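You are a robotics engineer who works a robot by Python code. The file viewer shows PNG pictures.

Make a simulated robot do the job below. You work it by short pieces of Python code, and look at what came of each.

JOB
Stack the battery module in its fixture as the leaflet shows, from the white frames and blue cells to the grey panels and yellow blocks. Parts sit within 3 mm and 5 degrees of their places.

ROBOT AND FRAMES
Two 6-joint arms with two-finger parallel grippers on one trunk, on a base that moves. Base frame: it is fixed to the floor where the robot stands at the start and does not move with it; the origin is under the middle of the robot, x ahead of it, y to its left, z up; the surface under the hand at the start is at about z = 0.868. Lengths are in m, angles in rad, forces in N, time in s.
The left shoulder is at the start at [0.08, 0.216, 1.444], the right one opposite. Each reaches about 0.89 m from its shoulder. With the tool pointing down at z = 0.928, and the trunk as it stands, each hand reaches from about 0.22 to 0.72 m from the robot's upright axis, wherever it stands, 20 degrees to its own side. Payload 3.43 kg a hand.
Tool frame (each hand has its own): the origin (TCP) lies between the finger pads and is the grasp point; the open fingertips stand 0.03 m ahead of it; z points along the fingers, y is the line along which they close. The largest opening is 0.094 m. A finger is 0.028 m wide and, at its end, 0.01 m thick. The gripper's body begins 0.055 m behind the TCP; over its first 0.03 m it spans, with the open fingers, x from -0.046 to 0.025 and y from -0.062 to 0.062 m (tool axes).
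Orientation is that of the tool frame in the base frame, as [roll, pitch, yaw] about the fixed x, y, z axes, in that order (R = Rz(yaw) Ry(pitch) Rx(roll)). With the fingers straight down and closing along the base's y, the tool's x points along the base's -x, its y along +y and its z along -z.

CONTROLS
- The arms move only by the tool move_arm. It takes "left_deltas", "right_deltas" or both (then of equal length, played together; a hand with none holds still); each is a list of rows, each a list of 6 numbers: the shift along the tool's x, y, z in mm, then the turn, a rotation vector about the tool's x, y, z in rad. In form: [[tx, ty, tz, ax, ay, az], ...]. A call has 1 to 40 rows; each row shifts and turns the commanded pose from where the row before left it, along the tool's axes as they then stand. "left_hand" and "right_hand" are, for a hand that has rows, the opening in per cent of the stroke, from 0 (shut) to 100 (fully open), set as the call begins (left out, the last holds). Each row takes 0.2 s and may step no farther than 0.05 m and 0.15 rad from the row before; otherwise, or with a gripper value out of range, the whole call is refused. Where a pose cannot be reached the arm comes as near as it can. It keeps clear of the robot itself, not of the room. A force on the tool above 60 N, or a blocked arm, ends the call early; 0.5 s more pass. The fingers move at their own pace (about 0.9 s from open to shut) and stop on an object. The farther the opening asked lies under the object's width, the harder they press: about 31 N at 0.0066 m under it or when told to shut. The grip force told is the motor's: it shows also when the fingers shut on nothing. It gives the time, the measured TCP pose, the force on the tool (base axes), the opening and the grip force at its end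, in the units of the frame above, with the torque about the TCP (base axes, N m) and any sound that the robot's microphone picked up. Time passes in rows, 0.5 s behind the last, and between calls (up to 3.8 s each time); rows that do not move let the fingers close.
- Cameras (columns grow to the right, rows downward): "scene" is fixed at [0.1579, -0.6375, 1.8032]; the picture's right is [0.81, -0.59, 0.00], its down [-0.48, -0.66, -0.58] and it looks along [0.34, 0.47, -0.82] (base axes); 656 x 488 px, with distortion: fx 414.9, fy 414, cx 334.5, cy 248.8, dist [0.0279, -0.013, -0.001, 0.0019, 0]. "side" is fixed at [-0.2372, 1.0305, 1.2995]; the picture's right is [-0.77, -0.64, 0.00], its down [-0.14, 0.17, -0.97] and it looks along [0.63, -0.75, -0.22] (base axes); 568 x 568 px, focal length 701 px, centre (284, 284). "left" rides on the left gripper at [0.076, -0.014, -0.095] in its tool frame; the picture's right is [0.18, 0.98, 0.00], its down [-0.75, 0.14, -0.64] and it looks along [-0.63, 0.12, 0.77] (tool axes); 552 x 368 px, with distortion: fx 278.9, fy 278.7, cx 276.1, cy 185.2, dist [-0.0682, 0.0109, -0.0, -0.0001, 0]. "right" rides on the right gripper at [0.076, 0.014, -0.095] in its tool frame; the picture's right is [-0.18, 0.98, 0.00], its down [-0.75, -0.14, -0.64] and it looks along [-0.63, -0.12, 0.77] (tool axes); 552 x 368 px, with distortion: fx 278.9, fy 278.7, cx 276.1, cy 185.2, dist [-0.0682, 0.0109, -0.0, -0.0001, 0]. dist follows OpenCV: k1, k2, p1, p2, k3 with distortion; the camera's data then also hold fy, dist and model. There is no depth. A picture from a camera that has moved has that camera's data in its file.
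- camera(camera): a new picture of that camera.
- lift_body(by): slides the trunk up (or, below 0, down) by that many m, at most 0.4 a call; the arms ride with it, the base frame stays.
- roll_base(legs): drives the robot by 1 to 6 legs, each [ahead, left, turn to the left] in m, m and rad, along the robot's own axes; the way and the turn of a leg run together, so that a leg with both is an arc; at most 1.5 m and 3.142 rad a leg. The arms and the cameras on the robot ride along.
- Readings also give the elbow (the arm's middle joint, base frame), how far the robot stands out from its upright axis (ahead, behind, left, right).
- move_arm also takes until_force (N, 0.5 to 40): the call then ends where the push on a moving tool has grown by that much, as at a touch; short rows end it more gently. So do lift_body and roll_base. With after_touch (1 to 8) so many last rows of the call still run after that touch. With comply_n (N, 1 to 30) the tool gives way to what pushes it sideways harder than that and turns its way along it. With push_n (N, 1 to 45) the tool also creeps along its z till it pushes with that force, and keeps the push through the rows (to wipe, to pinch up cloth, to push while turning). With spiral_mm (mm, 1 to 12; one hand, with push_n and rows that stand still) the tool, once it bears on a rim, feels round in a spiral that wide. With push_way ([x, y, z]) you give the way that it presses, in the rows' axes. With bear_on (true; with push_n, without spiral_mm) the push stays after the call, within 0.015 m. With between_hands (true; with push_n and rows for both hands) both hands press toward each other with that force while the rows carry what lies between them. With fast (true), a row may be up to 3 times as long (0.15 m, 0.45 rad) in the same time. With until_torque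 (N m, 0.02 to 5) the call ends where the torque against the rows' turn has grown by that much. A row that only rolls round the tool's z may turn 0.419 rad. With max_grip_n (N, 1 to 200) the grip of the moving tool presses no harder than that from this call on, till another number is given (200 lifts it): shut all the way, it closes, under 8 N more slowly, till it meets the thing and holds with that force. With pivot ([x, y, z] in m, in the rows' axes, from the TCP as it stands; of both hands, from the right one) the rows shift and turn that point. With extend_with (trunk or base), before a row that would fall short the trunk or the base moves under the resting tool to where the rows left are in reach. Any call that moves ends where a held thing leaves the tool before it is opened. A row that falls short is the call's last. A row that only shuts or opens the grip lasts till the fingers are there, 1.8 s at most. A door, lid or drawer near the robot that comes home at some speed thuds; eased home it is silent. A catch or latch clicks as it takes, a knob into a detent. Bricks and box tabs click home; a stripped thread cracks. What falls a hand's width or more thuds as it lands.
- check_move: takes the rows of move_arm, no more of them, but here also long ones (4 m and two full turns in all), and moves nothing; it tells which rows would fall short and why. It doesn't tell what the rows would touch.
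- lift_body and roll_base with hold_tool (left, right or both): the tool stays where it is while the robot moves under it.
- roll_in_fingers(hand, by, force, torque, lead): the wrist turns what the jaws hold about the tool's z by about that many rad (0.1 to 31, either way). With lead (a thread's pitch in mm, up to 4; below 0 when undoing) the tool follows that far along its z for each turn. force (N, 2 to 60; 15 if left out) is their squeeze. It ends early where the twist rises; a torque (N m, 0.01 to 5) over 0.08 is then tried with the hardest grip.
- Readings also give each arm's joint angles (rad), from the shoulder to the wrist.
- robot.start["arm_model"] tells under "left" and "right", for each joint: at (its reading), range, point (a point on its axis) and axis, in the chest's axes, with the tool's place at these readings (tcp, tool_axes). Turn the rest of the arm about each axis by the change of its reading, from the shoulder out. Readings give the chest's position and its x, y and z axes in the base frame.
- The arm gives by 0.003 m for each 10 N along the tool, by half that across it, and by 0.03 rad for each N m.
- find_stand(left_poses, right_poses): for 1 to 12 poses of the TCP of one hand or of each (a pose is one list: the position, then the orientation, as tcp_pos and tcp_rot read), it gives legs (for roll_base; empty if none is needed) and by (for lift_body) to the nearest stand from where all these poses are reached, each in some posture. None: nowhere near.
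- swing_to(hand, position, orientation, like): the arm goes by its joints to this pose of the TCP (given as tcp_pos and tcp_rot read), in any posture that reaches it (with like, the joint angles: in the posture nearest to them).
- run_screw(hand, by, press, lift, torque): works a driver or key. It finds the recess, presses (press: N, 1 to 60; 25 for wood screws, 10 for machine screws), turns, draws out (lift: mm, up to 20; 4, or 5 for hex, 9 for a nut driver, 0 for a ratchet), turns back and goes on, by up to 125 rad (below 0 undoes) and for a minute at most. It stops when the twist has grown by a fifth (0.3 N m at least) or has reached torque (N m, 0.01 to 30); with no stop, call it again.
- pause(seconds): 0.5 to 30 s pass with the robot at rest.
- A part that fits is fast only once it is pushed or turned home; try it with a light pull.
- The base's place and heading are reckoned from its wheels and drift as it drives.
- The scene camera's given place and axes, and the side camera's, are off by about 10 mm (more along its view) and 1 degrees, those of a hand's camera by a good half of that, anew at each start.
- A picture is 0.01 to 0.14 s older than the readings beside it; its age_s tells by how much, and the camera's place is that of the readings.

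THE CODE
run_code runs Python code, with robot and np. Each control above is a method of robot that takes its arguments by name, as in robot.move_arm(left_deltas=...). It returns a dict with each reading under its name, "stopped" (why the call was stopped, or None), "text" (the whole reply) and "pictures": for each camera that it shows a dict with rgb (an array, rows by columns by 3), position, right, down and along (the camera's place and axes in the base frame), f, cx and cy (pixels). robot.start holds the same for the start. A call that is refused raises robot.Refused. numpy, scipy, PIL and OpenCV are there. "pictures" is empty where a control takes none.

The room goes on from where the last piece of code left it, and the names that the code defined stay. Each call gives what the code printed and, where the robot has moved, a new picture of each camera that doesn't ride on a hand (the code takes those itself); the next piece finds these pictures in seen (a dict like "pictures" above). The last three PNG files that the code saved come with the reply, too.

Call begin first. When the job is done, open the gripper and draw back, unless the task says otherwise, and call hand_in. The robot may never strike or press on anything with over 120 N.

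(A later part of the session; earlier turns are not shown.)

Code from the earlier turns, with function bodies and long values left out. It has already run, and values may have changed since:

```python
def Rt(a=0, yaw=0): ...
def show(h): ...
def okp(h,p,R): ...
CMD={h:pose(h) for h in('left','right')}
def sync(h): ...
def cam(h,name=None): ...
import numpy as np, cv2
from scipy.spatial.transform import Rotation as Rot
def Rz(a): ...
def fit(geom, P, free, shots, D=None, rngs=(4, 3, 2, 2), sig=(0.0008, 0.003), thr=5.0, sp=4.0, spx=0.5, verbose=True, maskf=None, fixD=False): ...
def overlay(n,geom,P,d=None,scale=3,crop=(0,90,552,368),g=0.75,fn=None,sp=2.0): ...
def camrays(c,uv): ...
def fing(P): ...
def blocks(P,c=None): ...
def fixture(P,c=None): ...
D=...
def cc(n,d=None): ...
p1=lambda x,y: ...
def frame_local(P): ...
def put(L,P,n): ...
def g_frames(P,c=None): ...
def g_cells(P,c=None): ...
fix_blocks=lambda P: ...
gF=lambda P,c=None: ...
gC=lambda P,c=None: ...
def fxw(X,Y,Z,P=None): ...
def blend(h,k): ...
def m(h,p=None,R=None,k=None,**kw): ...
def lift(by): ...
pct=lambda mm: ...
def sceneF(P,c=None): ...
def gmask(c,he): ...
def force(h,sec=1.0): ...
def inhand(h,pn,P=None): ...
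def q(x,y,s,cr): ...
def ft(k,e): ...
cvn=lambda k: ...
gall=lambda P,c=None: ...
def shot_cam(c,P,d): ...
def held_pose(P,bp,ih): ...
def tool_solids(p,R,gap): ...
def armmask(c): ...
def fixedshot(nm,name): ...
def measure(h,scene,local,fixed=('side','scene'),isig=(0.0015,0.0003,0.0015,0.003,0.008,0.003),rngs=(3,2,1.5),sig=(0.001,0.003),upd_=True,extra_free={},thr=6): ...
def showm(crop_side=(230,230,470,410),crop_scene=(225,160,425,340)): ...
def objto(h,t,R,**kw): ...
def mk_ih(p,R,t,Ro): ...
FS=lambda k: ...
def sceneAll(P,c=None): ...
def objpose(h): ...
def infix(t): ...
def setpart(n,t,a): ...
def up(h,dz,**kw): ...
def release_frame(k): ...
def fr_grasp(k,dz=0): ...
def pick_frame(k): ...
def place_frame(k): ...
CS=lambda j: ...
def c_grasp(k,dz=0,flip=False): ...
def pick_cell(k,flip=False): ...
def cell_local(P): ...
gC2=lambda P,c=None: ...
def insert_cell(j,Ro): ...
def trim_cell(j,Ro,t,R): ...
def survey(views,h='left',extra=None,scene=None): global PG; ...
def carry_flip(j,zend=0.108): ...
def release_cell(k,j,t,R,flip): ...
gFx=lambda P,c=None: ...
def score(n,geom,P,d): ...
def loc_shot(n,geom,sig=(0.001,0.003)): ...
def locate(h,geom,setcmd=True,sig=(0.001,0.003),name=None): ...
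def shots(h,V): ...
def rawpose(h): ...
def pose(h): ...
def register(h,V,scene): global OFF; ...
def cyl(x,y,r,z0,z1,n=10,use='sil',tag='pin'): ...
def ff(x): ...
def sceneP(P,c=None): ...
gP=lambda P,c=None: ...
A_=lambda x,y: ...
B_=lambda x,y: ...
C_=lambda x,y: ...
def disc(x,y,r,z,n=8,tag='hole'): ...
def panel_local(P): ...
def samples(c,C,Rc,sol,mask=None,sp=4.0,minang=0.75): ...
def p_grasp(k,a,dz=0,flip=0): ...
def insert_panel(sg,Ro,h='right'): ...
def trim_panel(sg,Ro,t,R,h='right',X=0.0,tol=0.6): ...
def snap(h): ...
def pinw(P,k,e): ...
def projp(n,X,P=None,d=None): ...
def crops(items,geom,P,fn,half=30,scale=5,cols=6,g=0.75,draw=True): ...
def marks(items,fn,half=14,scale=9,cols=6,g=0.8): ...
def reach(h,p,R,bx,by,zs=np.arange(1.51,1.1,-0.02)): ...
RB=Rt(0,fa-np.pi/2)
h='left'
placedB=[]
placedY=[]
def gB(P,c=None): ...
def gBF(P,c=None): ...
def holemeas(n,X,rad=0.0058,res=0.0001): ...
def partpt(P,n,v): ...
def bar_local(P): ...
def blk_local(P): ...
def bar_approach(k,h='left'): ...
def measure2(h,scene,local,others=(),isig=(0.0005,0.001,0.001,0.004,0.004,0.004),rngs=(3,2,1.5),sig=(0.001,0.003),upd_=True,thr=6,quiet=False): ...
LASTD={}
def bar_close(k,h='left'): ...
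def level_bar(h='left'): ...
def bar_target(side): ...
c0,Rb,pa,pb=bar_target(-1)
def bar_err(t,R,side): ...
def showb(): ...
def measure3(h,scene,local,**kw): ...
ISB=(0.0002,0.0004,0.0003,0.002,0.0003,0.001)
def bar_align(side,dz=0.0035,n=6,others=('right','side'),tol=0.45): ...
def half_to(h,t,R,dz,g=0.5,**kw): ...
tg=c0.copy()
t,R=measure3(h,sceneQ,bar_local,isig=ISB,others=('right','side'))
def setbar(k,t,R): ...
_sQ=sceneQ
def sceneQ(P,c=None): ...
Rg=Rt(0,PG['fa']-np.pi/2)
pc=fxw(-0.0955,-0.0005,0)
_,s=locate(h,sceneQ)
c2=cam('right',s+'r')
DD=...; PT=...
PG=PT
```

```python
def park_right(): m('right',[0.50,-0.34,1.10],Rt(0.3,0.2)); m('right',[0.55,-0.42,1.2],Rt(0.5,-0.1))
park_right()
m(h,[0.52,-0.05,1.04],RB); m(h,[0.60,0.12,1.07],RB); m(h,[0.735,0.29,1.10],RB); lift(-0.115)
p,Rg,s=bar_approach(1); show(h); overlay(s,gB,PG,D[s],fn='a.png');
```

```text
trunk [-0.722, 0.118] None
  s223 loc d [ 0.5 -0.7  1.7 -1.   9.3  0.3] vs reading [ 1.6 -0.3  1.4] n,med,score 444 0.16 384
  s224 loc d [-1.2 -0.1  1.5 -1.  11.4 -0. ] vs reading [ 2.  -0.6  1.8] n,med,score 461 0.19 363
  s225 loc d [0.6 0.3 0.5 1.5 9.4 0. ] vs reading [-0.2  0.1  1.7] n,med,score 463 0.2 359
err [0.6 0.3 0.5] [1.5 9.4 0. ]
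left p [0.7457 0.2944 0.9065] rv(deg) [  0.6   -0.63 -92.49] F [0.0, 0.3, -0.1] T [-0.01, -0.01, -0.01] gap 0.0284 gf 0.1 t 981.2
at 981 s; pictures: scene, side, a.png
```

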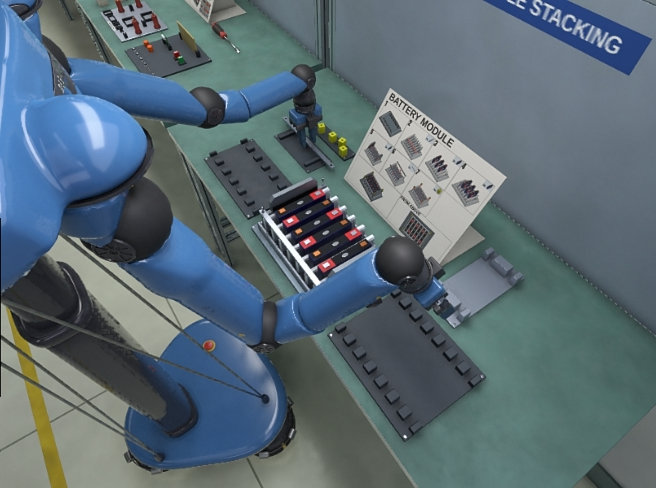

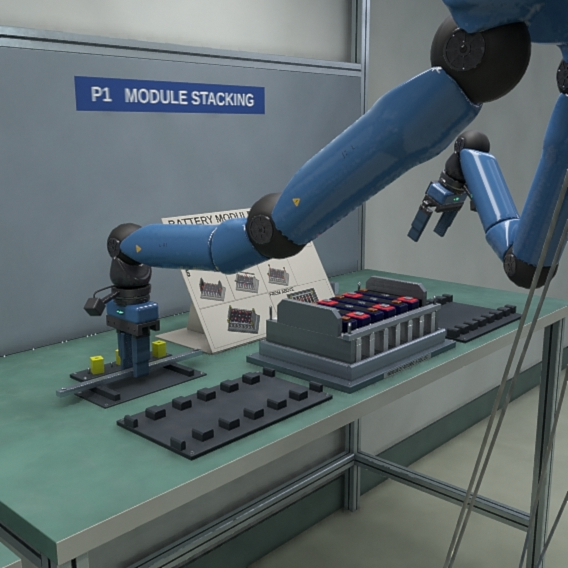

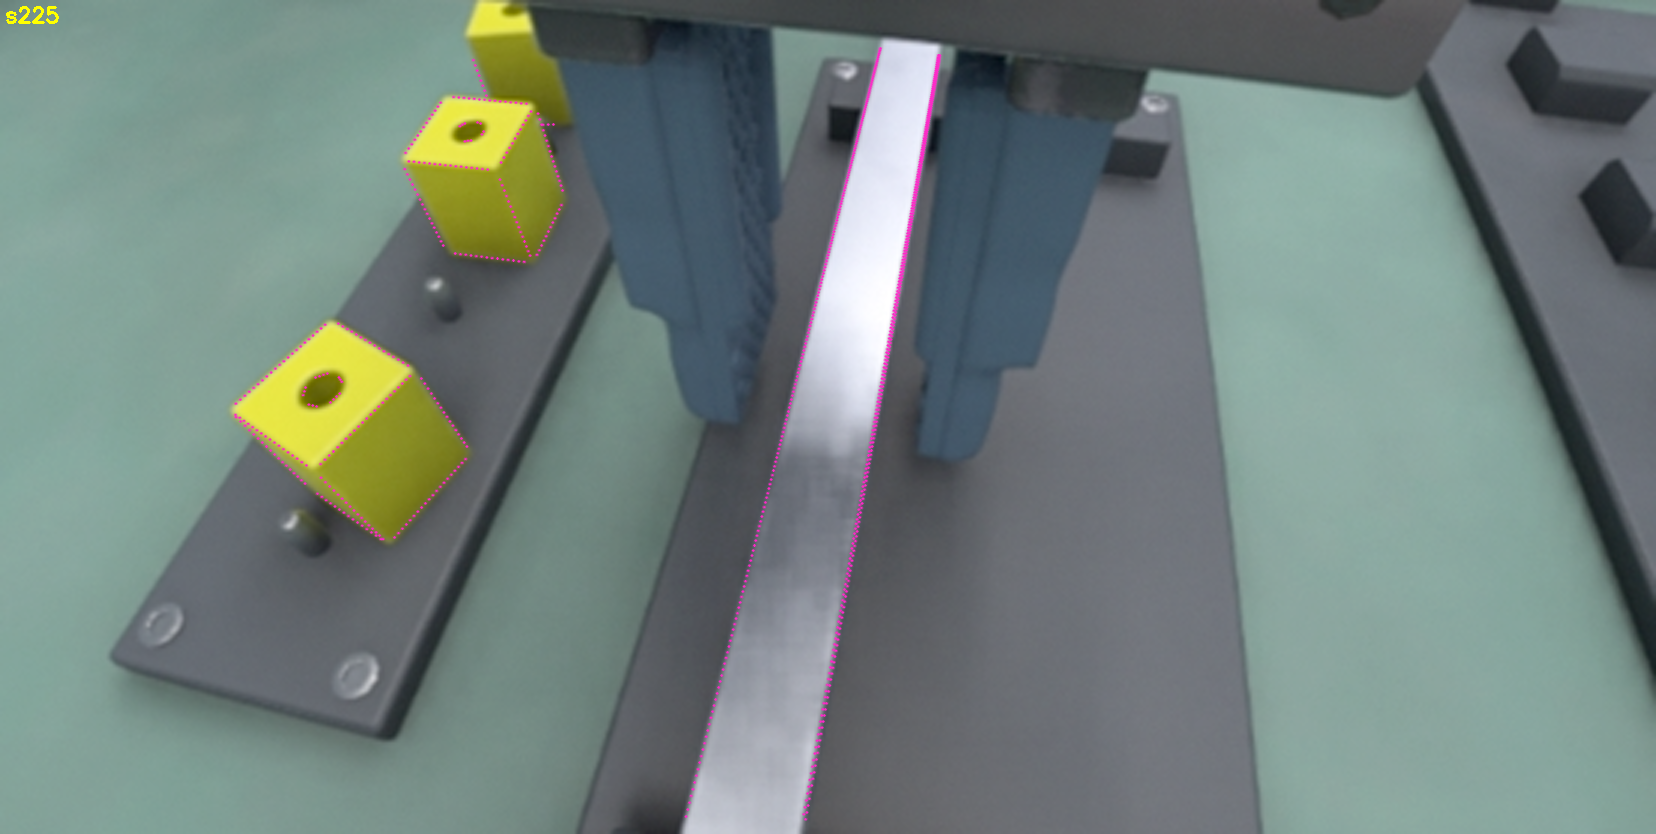

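```python
bar_close(1); level_bar()
up(h,0.03); lift(0.115); show('left')
c0,Rb,pa,pb=bar_target(+1); print(c0,infix(c0))
m(h,[0.66,0.22,1.06],step=0.025); sync(h); objto(h,np.r_[c0[:2],1.015],Rb,step=0.025); show(h)
t,R=measure3(h,sceneQ,bar_local,isig=(0.0003,0.0003,0.0003,0.004,0.0005,0.002),others=('side','scene')); bar_err(t,R,1)
print([okp('right',p,Rt(a,yw)) for p,a,yw in (([0.65,-0.275,1.05],0.15,0.6),([0.64,-0.28,1.05],0.0,0.9),([0.63,-0.29,1.05],0.0,1.2))])
```

```text
left p [0.7454 0.2947 0.9074] rv(deg) [  0.69  -0.9  -92.6 ] F [-0.2, -0.6, 0.9] T [-0.07, 0.05, -0.01] gap 0.0132 gf 31.5 t 983.2
  s226 d [-0.  -0.3  0.6 -4.1 -7.   3.6] ih [ 0.6 -0.  -0.4 -0.2 -1.9 -0.2] vs read [ 0.1 -0.4  1.4] n,med 407 0.18
[0.746  0.2938 0.876 ] [-0.4051  0.6277 32.8501]
left p [0.7449 0.2942 0.9168] rv(deg) [  0.69  -0.9  -92.6 ] F [-1.0, -0.6, -1.1] T [0.04, 0.0, 0.03] gap 0.0132 gf 30.8 t 984.9
  s227 d [ 0.3 -0.3 -2.   0.7 -4.6 -0.2] ih [  0.1   0.   -0.4   3.7 -10.2   0.2] vs read [ 0.9 -0.2  2. ] n,med 633 0.22
[0.7466 0.2935 0.8856] [-0.3957  0.7638 33.2525] [  0.0937 -23.7671 -38.976 ]
trunk [-0.837, 0.003] None
left p [0.7464 0.2935 1.062 ] rv(deg) [  0.69  -0.9  -92.6 ] F [-0.2, -0.5, -1.1] T [0.01, -0.02, -0.01] gap 0.0132 gf 31.1 t 988.8
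[ 0.6268 -0.0907  0.9712] [96.5 -0.7 97.2]
left p [ 0.6262 -0.0907  1.0489] rv(deg) [ -0.12  -0.52 -92.37] F [-1.2, 0.4, -0.6] T [-0.01, 0.02, 0.01] gap 0.0132 gf 31.3 t 994.2
  s229 d [-0.   0.1  0.8  2.  -2.4 -0.1] ih [-0.4 -0.   0.6  1.  -0.  -1.1] vs read [-0.8  0.6  1.8] n,med 2285 0.29
     left hole - pin top [-0.89  0.42 46.85]  right hole - pin top [-0.72 -0.35 46.75]
[(np.True_, array([1.69, 1.56, 1.07, 2.75, 0.22, 2.25])), (np.True_, array([1.72, 1.6 , 1.13, 2.86, 0.12, 1.95])), (np.True_, array([1.69, 1.57, 1.09, 2.86, 0.11, 1.63]))]
at 994 s; pictures: scene, side
```

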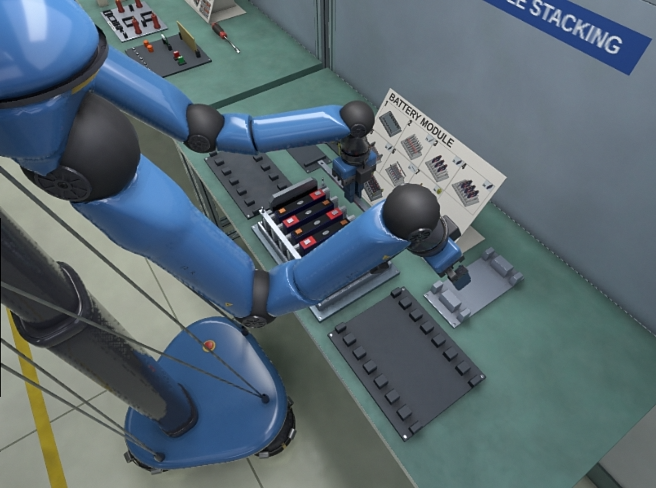

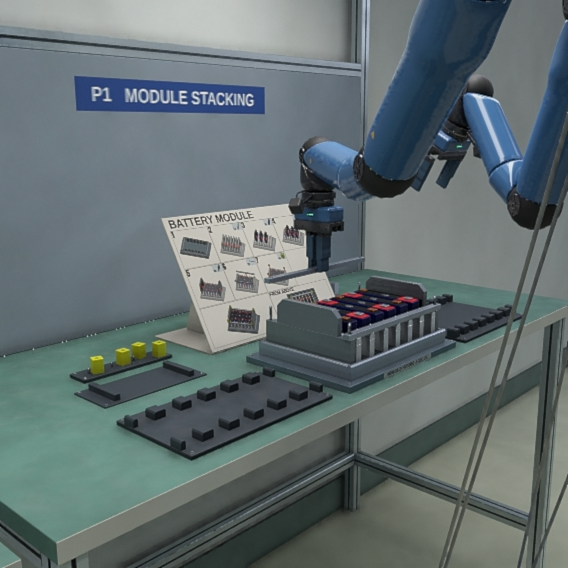

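```python
objto(h,np.r_[c0[:2],0.980],Rb,step=0.008,until_force=4)
m('right',[0.62,-0.34,1.10],Rt(0.2,0.6)); m('right',[0.64,-0.275,1.05],Rt(0.05,1.1)); sync('right')
locate('right',sceneQ)
t,R=measure3(h,sceneQ,bar_local,isig=(0.0003,0.001,0.0005,0.006,0.0005,0.002),others=('right','side'),rngs=(4,3,2,1.5)); bar_err(t,R,1); showb()
```

```text
s230 loc d [ 0.5  1.6 -1.5 -2.3  0.7 -1.2] vs reading [ 0.5  1.6 -1.5] n,med,score 347 0.25 227
   prelocate shift [-0.2  1.  -1.5]
  s232 d [ 0.1 -0.   0.1  1.7  0.4  0.1] ih [-0.2  0.8  1.  -6.8 -0.  -1.7] vs read [0.4 0.6 2. ] n,med 2360 0.29
     left hole - pin top [-0.39  2.38  8.51]  right hole - pin top [-0.5   1.6   8.24]
at 1001 s; pictures: scene, side, a.png, b.png, c.png
```

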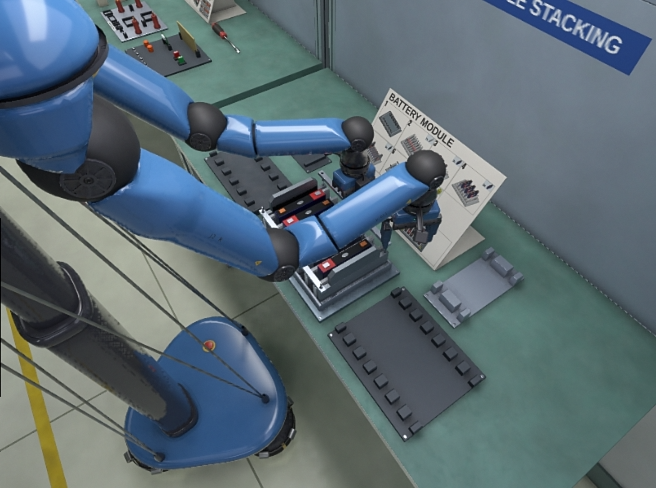

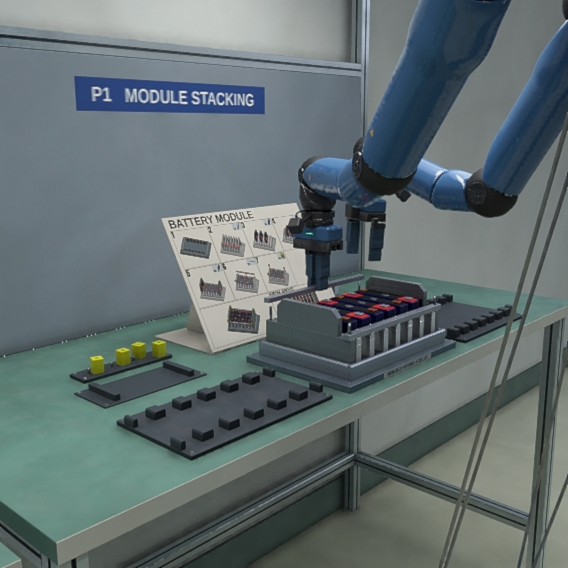

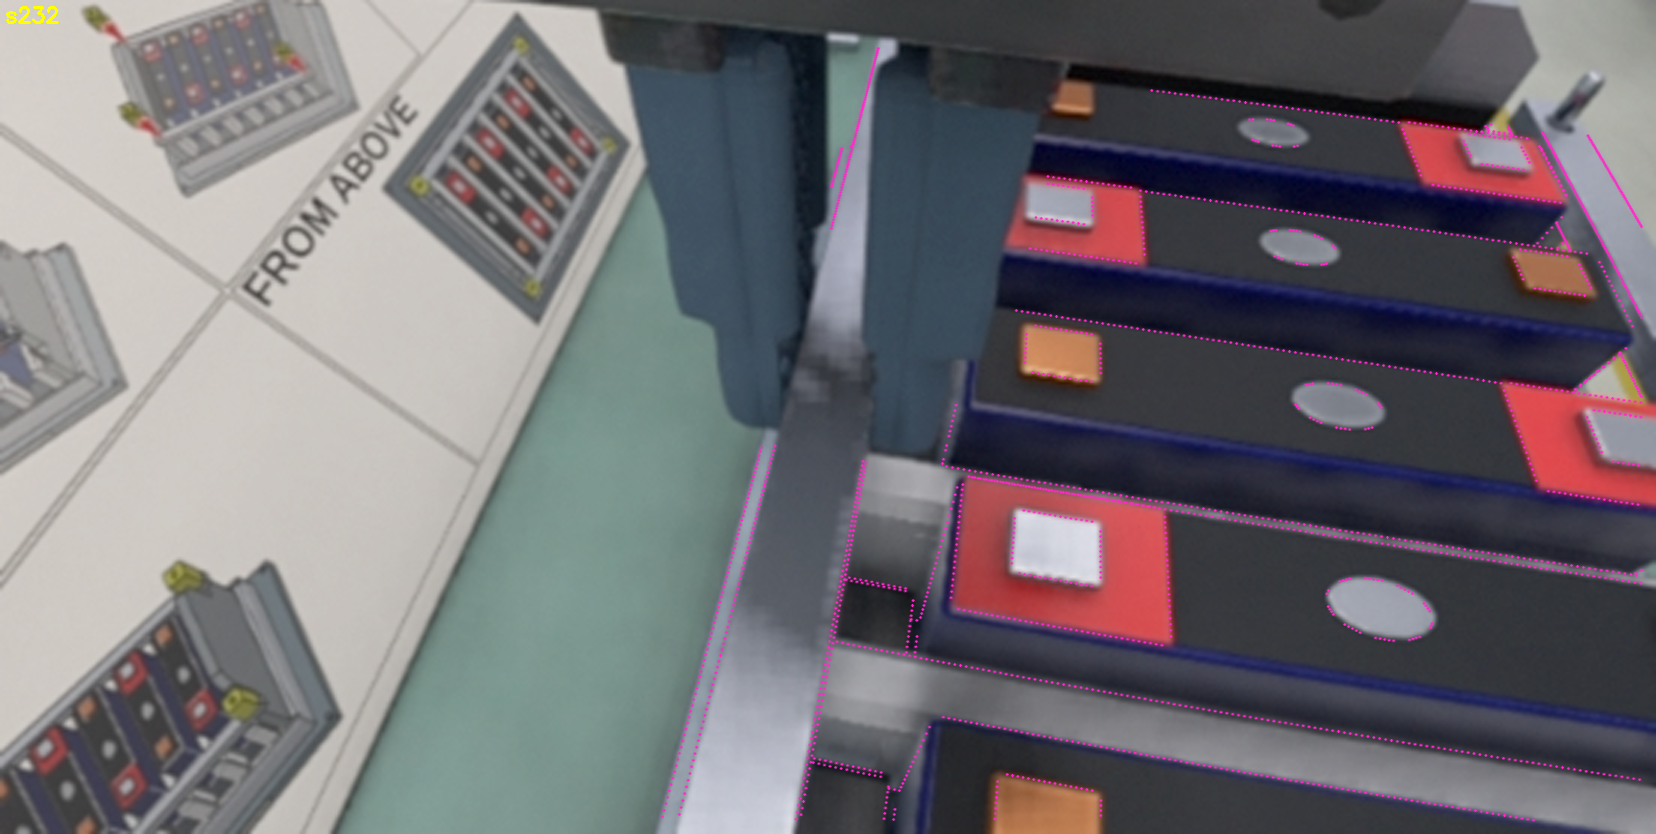

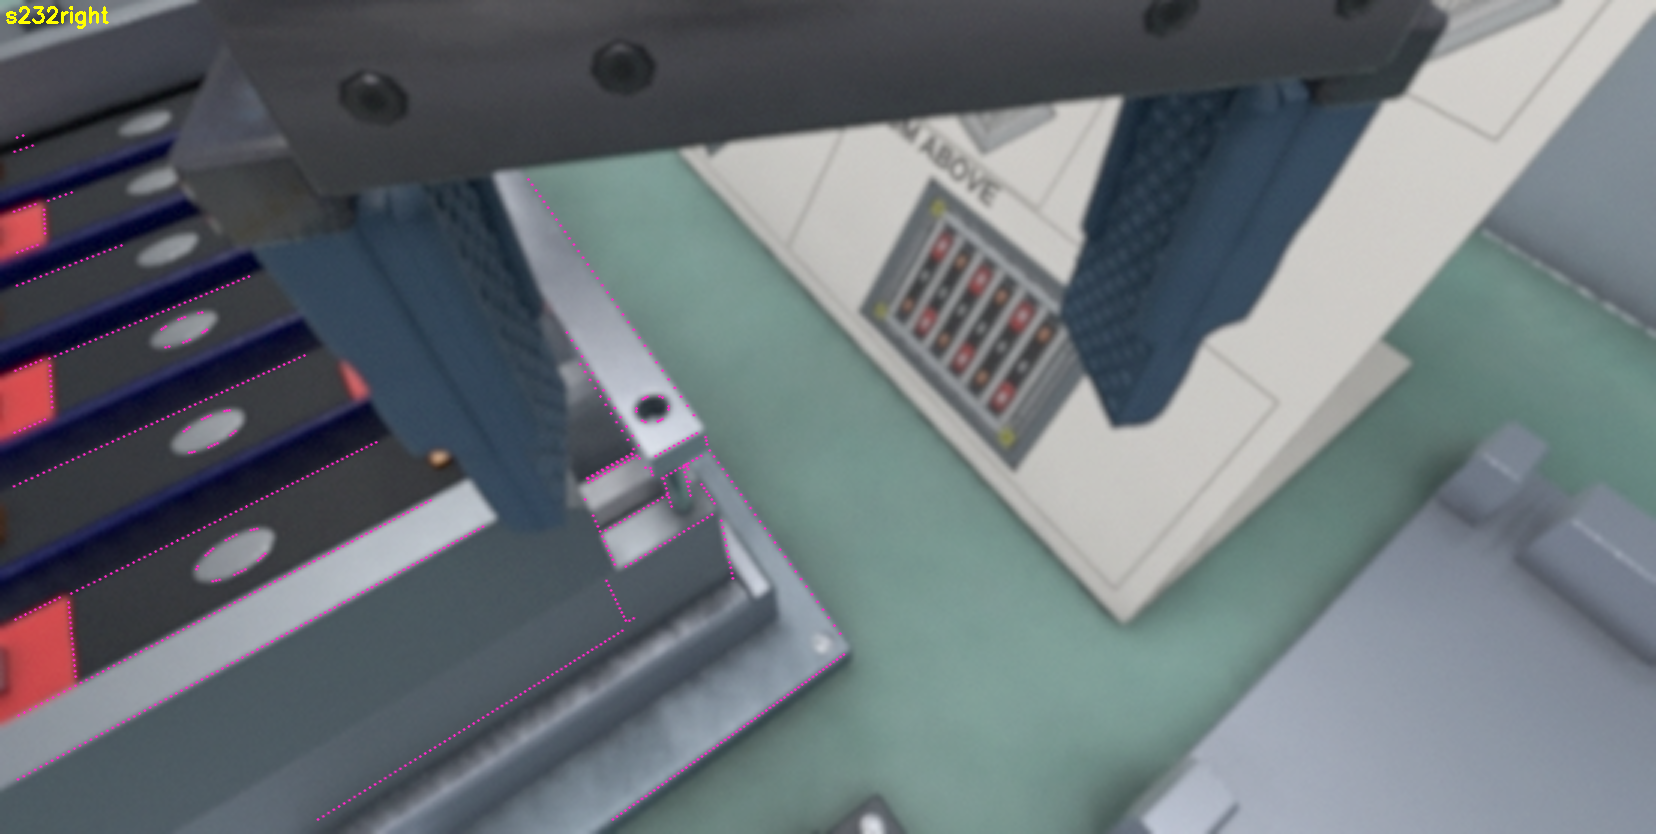

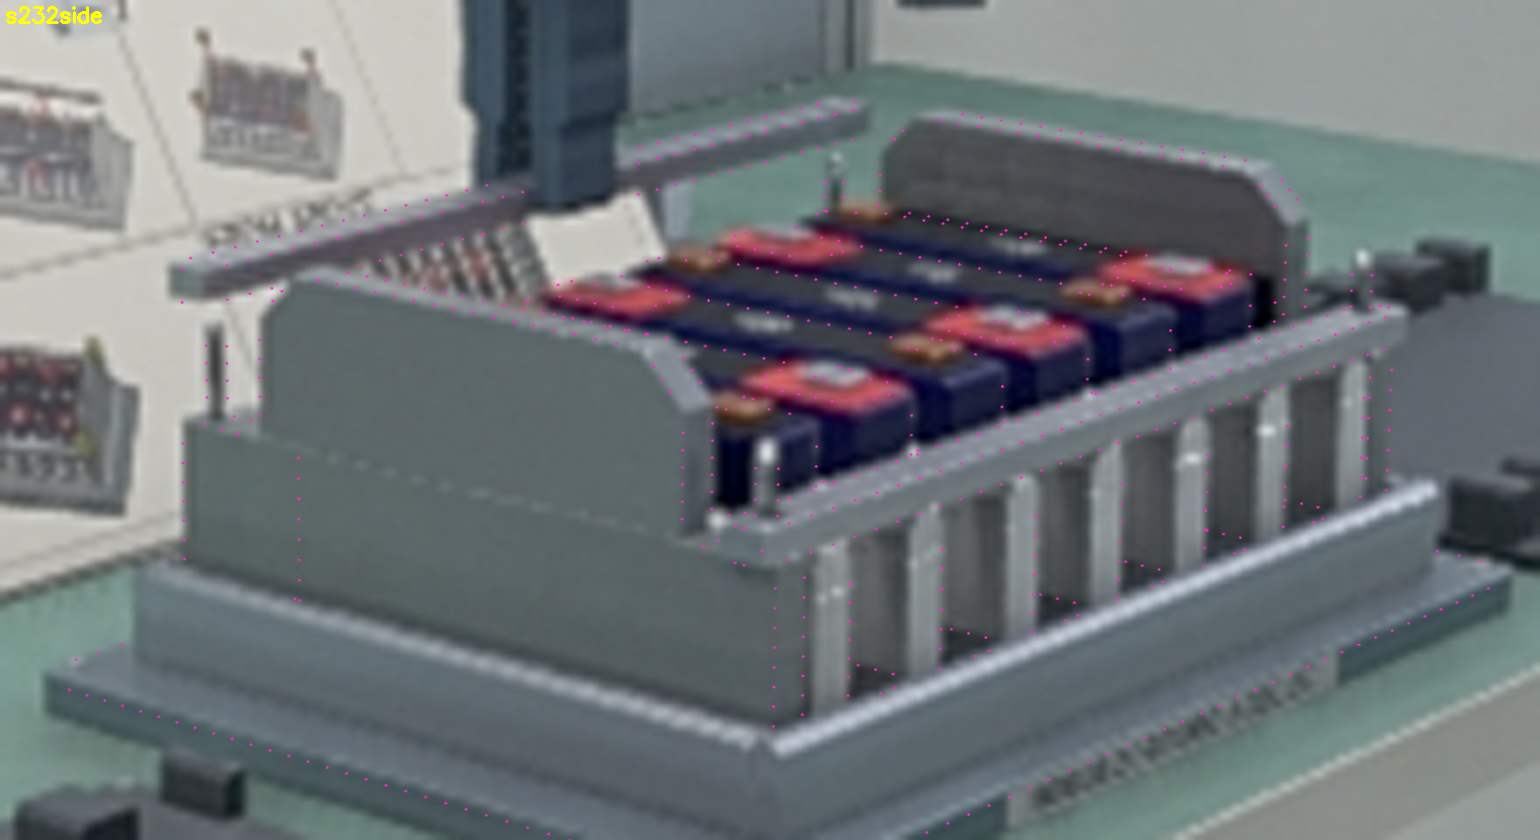

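```python
def bar_align(side,dz=0.0035,n=6,others=('right','side'),tol=0.7):
    c0,Rb,pa,pb=bar_target(side)
    for i in range(n):
        t0,_=objpose(h); half_to(h,c0,Rb,c0[2]+dz-t0[2],g=0.9 if i==0 else 0.6,step=0.004,hold=3)
        t,R=measure3(h,sceneQ,bar_local,isig=ISB,others=others); ea,eb=bar_err(t,R,side)
        if max(abs(ea[0]),abs(eb[0]))<tol and abs(ea[1]+eb[1])/2<tol*0.8: break
    return t,R
t,R=bar_align(1)
r=half_to(h,c0,Rb,-0.009,step=0.002,until_force=3); show(h)
t,R=measure3(h,sceneQ,bar_local,isig=(0.0002,0.0004,0.0005,0.01,0.0003,0.002),others=('right','side')); bar_err(t,R,1); showb()
```

```text
s234 d [ 0.  -0.   0.   0.2  0.1 -0. ] ih [-0.  -0.3 -0.  -0.8 -0.  -0.6] vs read [-0.4  0.7  0.2] n,med 2305 0.28
     left hole - pin top [ 0.41 -0.22  4.15]  right hole - pin top [ 0.37 -0.99  4.07]
  s236 d [ 0.  -0.   0.   0.5 -0.  -0. ] ih [-0.  -0.1  0.  -0.6 -0.  -0.5] vs read [-0.4  0.8  1. ] n,med 2307 0.29
     left hole - pin top [-0.26 -0.68  3.61]  right hole - pin top [-0.41 -1.46  3.37]
  s238 d [-0.   0.   0.  -0.5 -0.4  0.1] ih [-0.   0.   0.1 -0.7 -0.  -0. ] vs read [ 1.2 -0.1  0.5] n,med 2309 0.28
     left hole - pin top [ 0.85 -0.11  2.95]  right hole - pin top [ 0.53 -0.88  4.44]
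  s240 d [-0.   0.   0.1  0.1 -0.3  0.1] ih [-0.   0.   0.2 -0.2 -0.   0.3] vs read [ 0.5 -0.3  0.7] n,med 2264 0.29
     left hole - pin top [0.03 0.58 2.53]  right hole - pin top [-0.38 -0.19  4.05]
left p [ 0.6276 -0.0914  0.9975] rv(deg) [ -0.34   0.17 -92.43] F [-0.1, 0.2, -1.8] T [-0.01, 0.0, -0.02] gap 0.0132 gf 31.0 t 1007.1
  s242 d [0.  0.  0.  0.1 0.1 0.4] ih [-0.   0.1  0.4  4.5 -0.   1. ] vs read [-0.7  0.6 -0.9] n,med 2248 0.31
     left hole - pin top [ 0.21  0.36 -6.06]  right hole - pin top [ 0.06 -0.41 -5.05]
at 1007 s; pictures: scene, side, a.png, b.png, c.png
```

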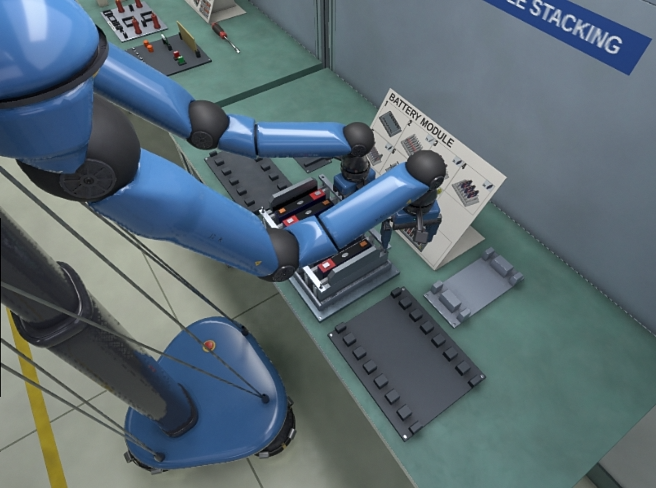

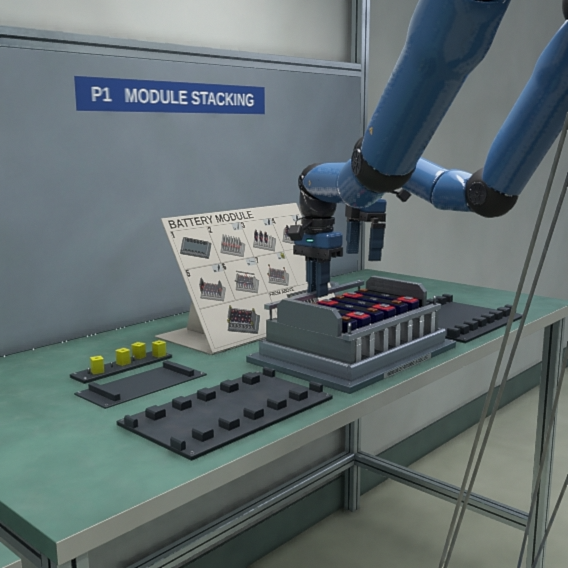

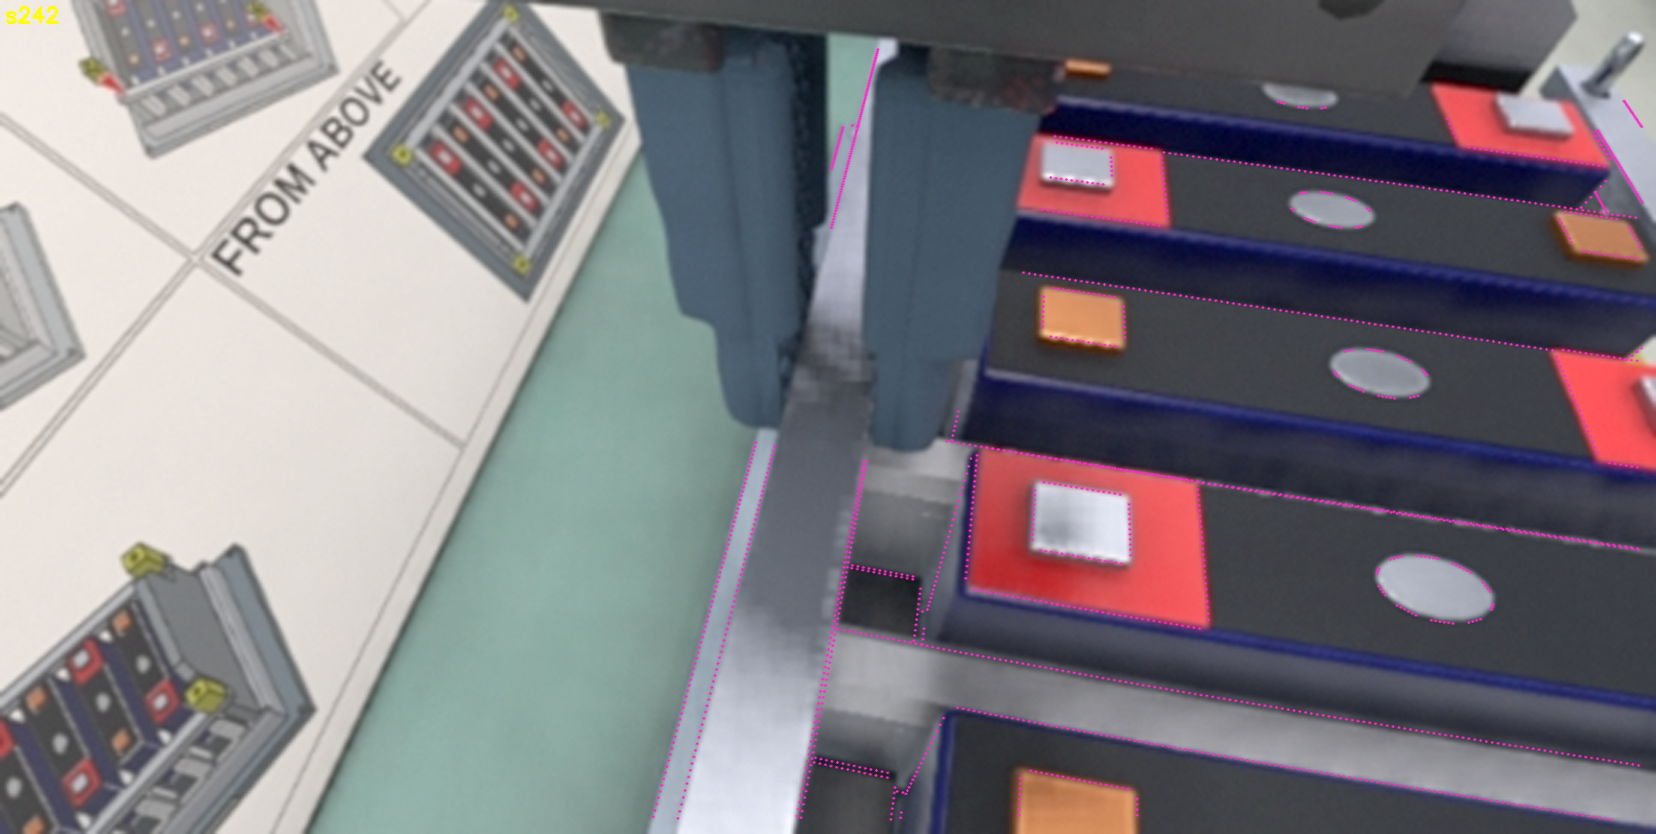

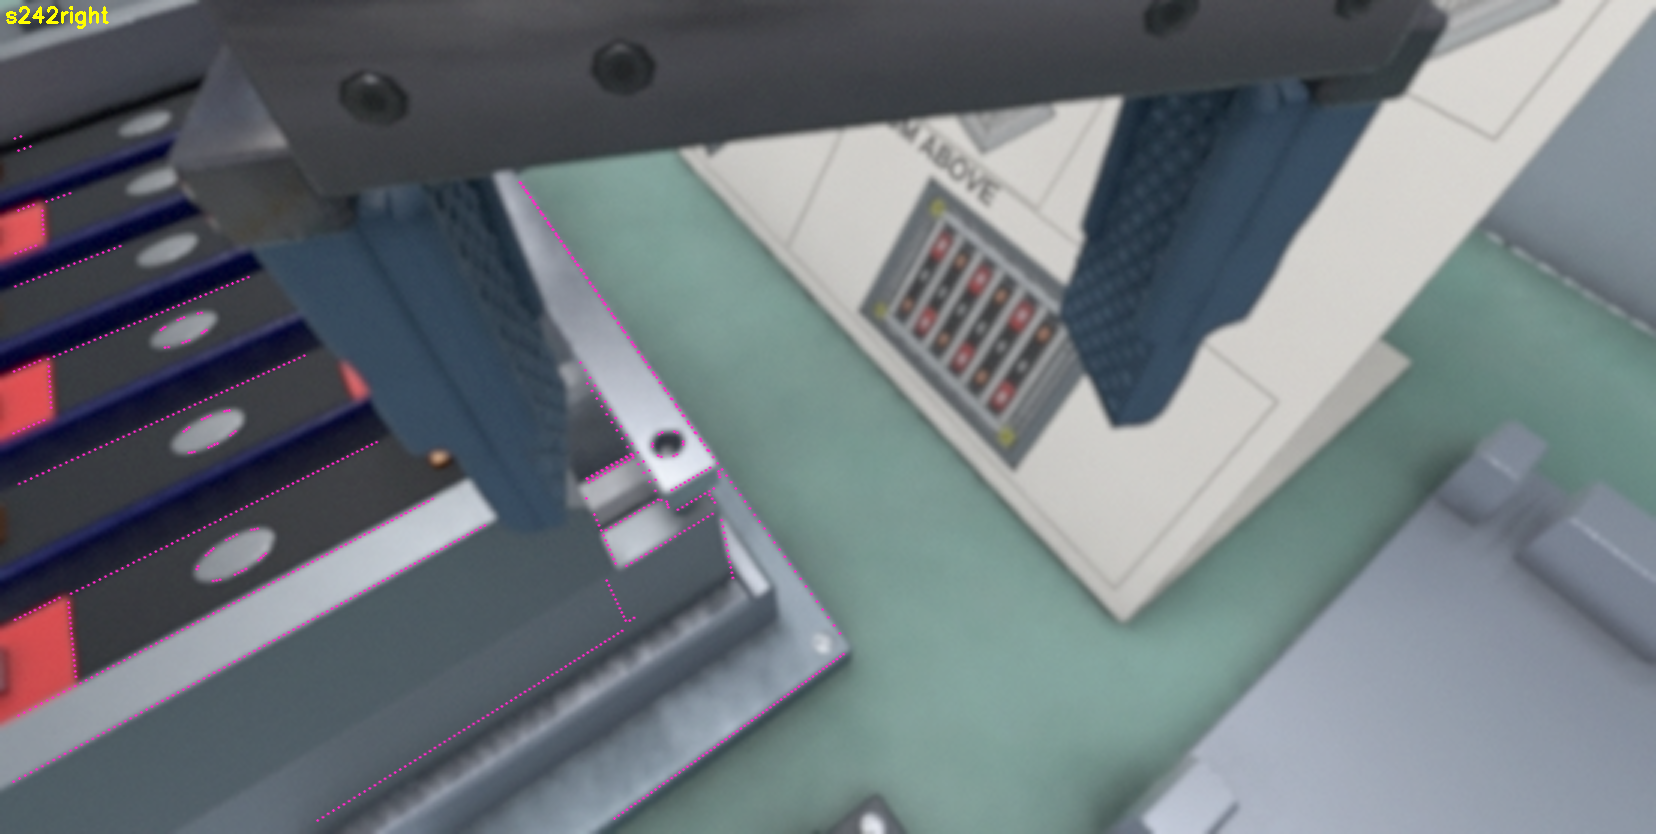

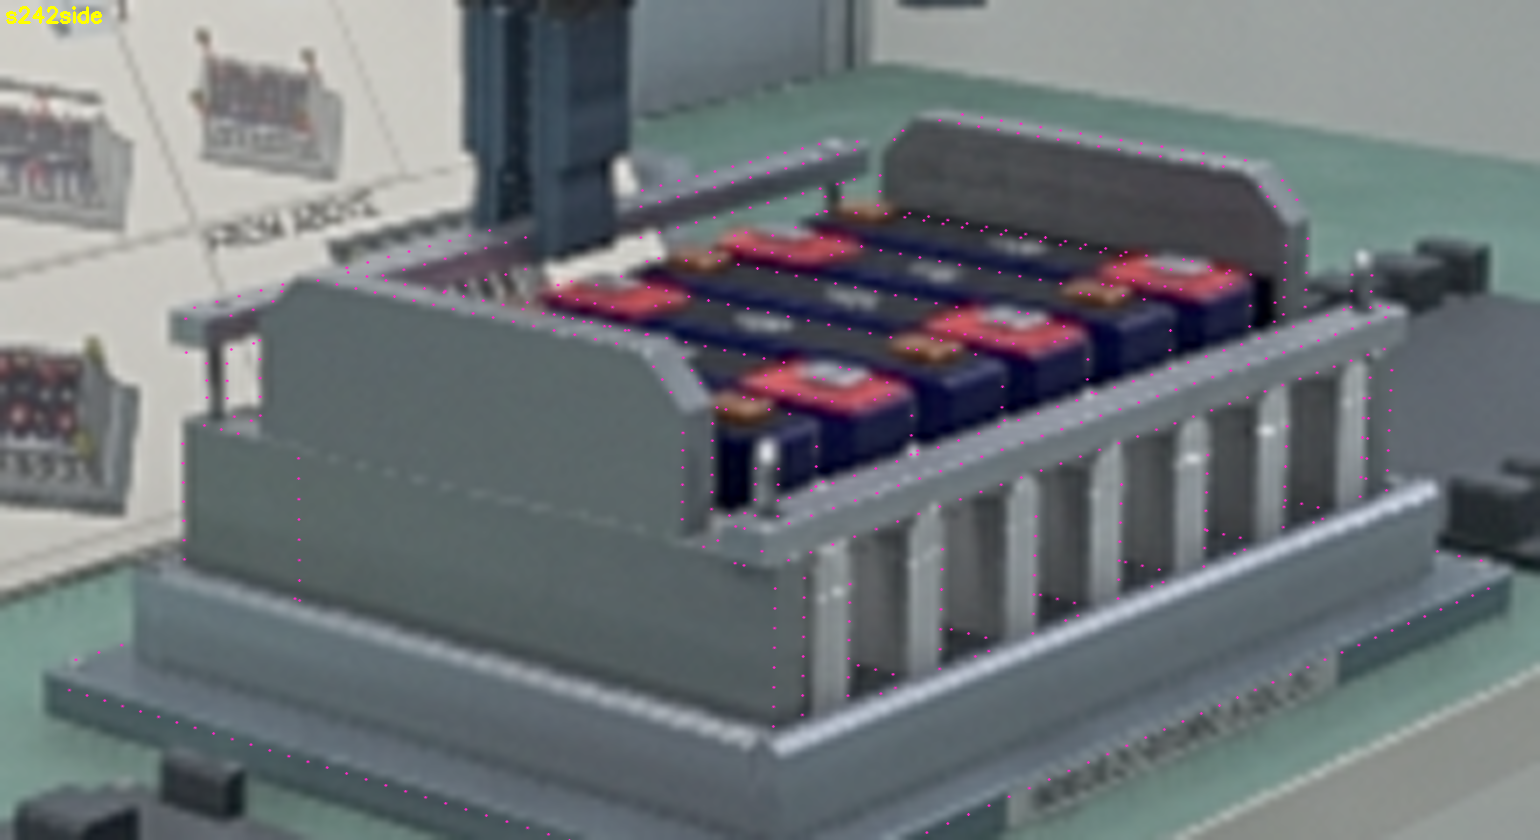

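```python
cg=c0+Rb[:,0]*-0.0005
r=half_to(h,cg,Rb,-0.0195,g=0.7,step=0.003,until_force=4); show(h)
t,R=measure3(h,sceneQ,bar_local,isig=ISB,others=('right','side')); bar_err(t,R,1); print(infix(t))
r=half_to(h,cg,Rb,-0.006,g=0.7,step=0.002,until_force=4); show(h)
t,R=measure3(h,sceneQ,bar_local,isig=ISB,others=('right','side')); bar_err(t,R,1); print(infix(t))
```

```text
left p [ 0.6266 -0.0898  0.9763] rv(deg) [ -0.34   0.17 -92.55] F [2.6, 0.1, -1.3] T [-0.01, -0.03, -0.07] gap 0.0132 gf 31.2 t 1009.5
  s244 d [-0.1  0.  -0.  -1.7 -0.9  0.4] ih [ 0.   0.2 -0.5 -0.9 -0.  -0.3] vs read [-1.2 -0.8 -0.4] n,med 1908 0.27
     left hole - pin top [ -1.14   0.44 -28.65]  right hole - pin top [ -1.11  -0.32 -25.01]
[95.4 -0.6 70.4]
STOPPED: stopped in row 5 (left hand): the force on the tool changed by as much as was asked; the commanded pose now lies on the row's line, as far along as the tool got
left p [ 0.6259 -0.0913  0.9762] rv(deg) [ -0.16   0.08 -92.55] F [0.1, 0.8, 0.6] T [-0.24, -0.03, -0.01] gap 0.0132 gf 30.7 t 1011.0
   prelocate shift [ 0.1  0.2 -1.7]
  s246 d [-0.1  0.  -0.  -1.8 -1.1  0.8] ih [ 0.1  0.3 -0.4 -0.6 -0.  -0.3] vs read [ 0.   0.2 -1.7] n,med 1918 0.28
     left hole - pin top [ -0.31   0.21 -30.71]  right hole - pin top [ -0.69  -0.54 -26.57]
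[96.  -0.8 68.6]
at 1011 s; pictures: scene, side
```

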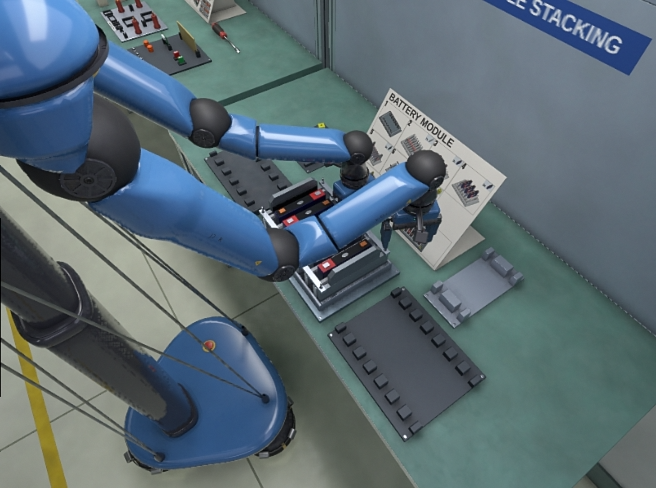

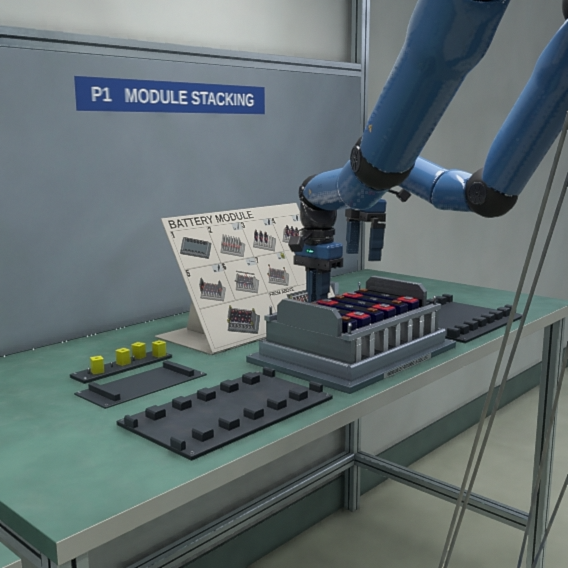

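```python
m(h,grip=pct(18.5),hold=4); show(h); up(h,0.03,step=0.006); up(h,0.04); show(h)
setbar(1,t,R)
_,s=locate(h,sceneQ); c2=cam('right',s+'r'); c2['bp']=CMD['right']; D[s+'r']=LASTD['right'][1]
PG['B1r']=0.0
PT,DD=fit(sceneQ,PG,{'B1x':0.002,'B1y':0.001,'B1a':0.004},[s,s+'r'],dict(D),rngs=(4,3,2,1.5),sig=(0.002,0.005),verbose=False); D.update(DD); PG=PT
print(infix(partpt(PG,'B1',[0,0,0])),PG['B1a']-PG['fa']); bar_err(partpt(PG,'B1',[0,0,0]),Rz(PG['B1a']),1)
overlay(s,sceneQ,PG,D[s],fn='a.png'); overlay(s+'r',sceneQ,PG,D[s+'r'],fn='b.png');
```

```text
left p [ 0.6265 -0.0914  0.974 ] rv(deg) [  0.35   0.65 -92.37] F [-0.9, 0.1, -0.4] T [-0.04, 0.02, 0.01] gap 0.0181 gf 0.0 t 1012.6
left p [ 0.6251 -0.0919  1.0455] rv(deg) [  0.35   0.65 -92.37] F [-0.6, 0.4, 0.3] T [0.01, 0.01, 0.02] gap 0.0181 gf 0.0 t 1015.7
  s247 loc d [-1.7 -0.1 -0.3 17.5  6.  -1. ] vs reading [-0.9  0.7 -1.3] n,med,score 1123 0.35 629
[96.  -0.1 69.5] -0.0021510584794899174
     left hole - pin top [ -0.33   0.94 -27.72]  right hole - pin top [ -0.72   0.16 -27.69]
at 1016 s; pictures: scene, side, a.png, b.png
```

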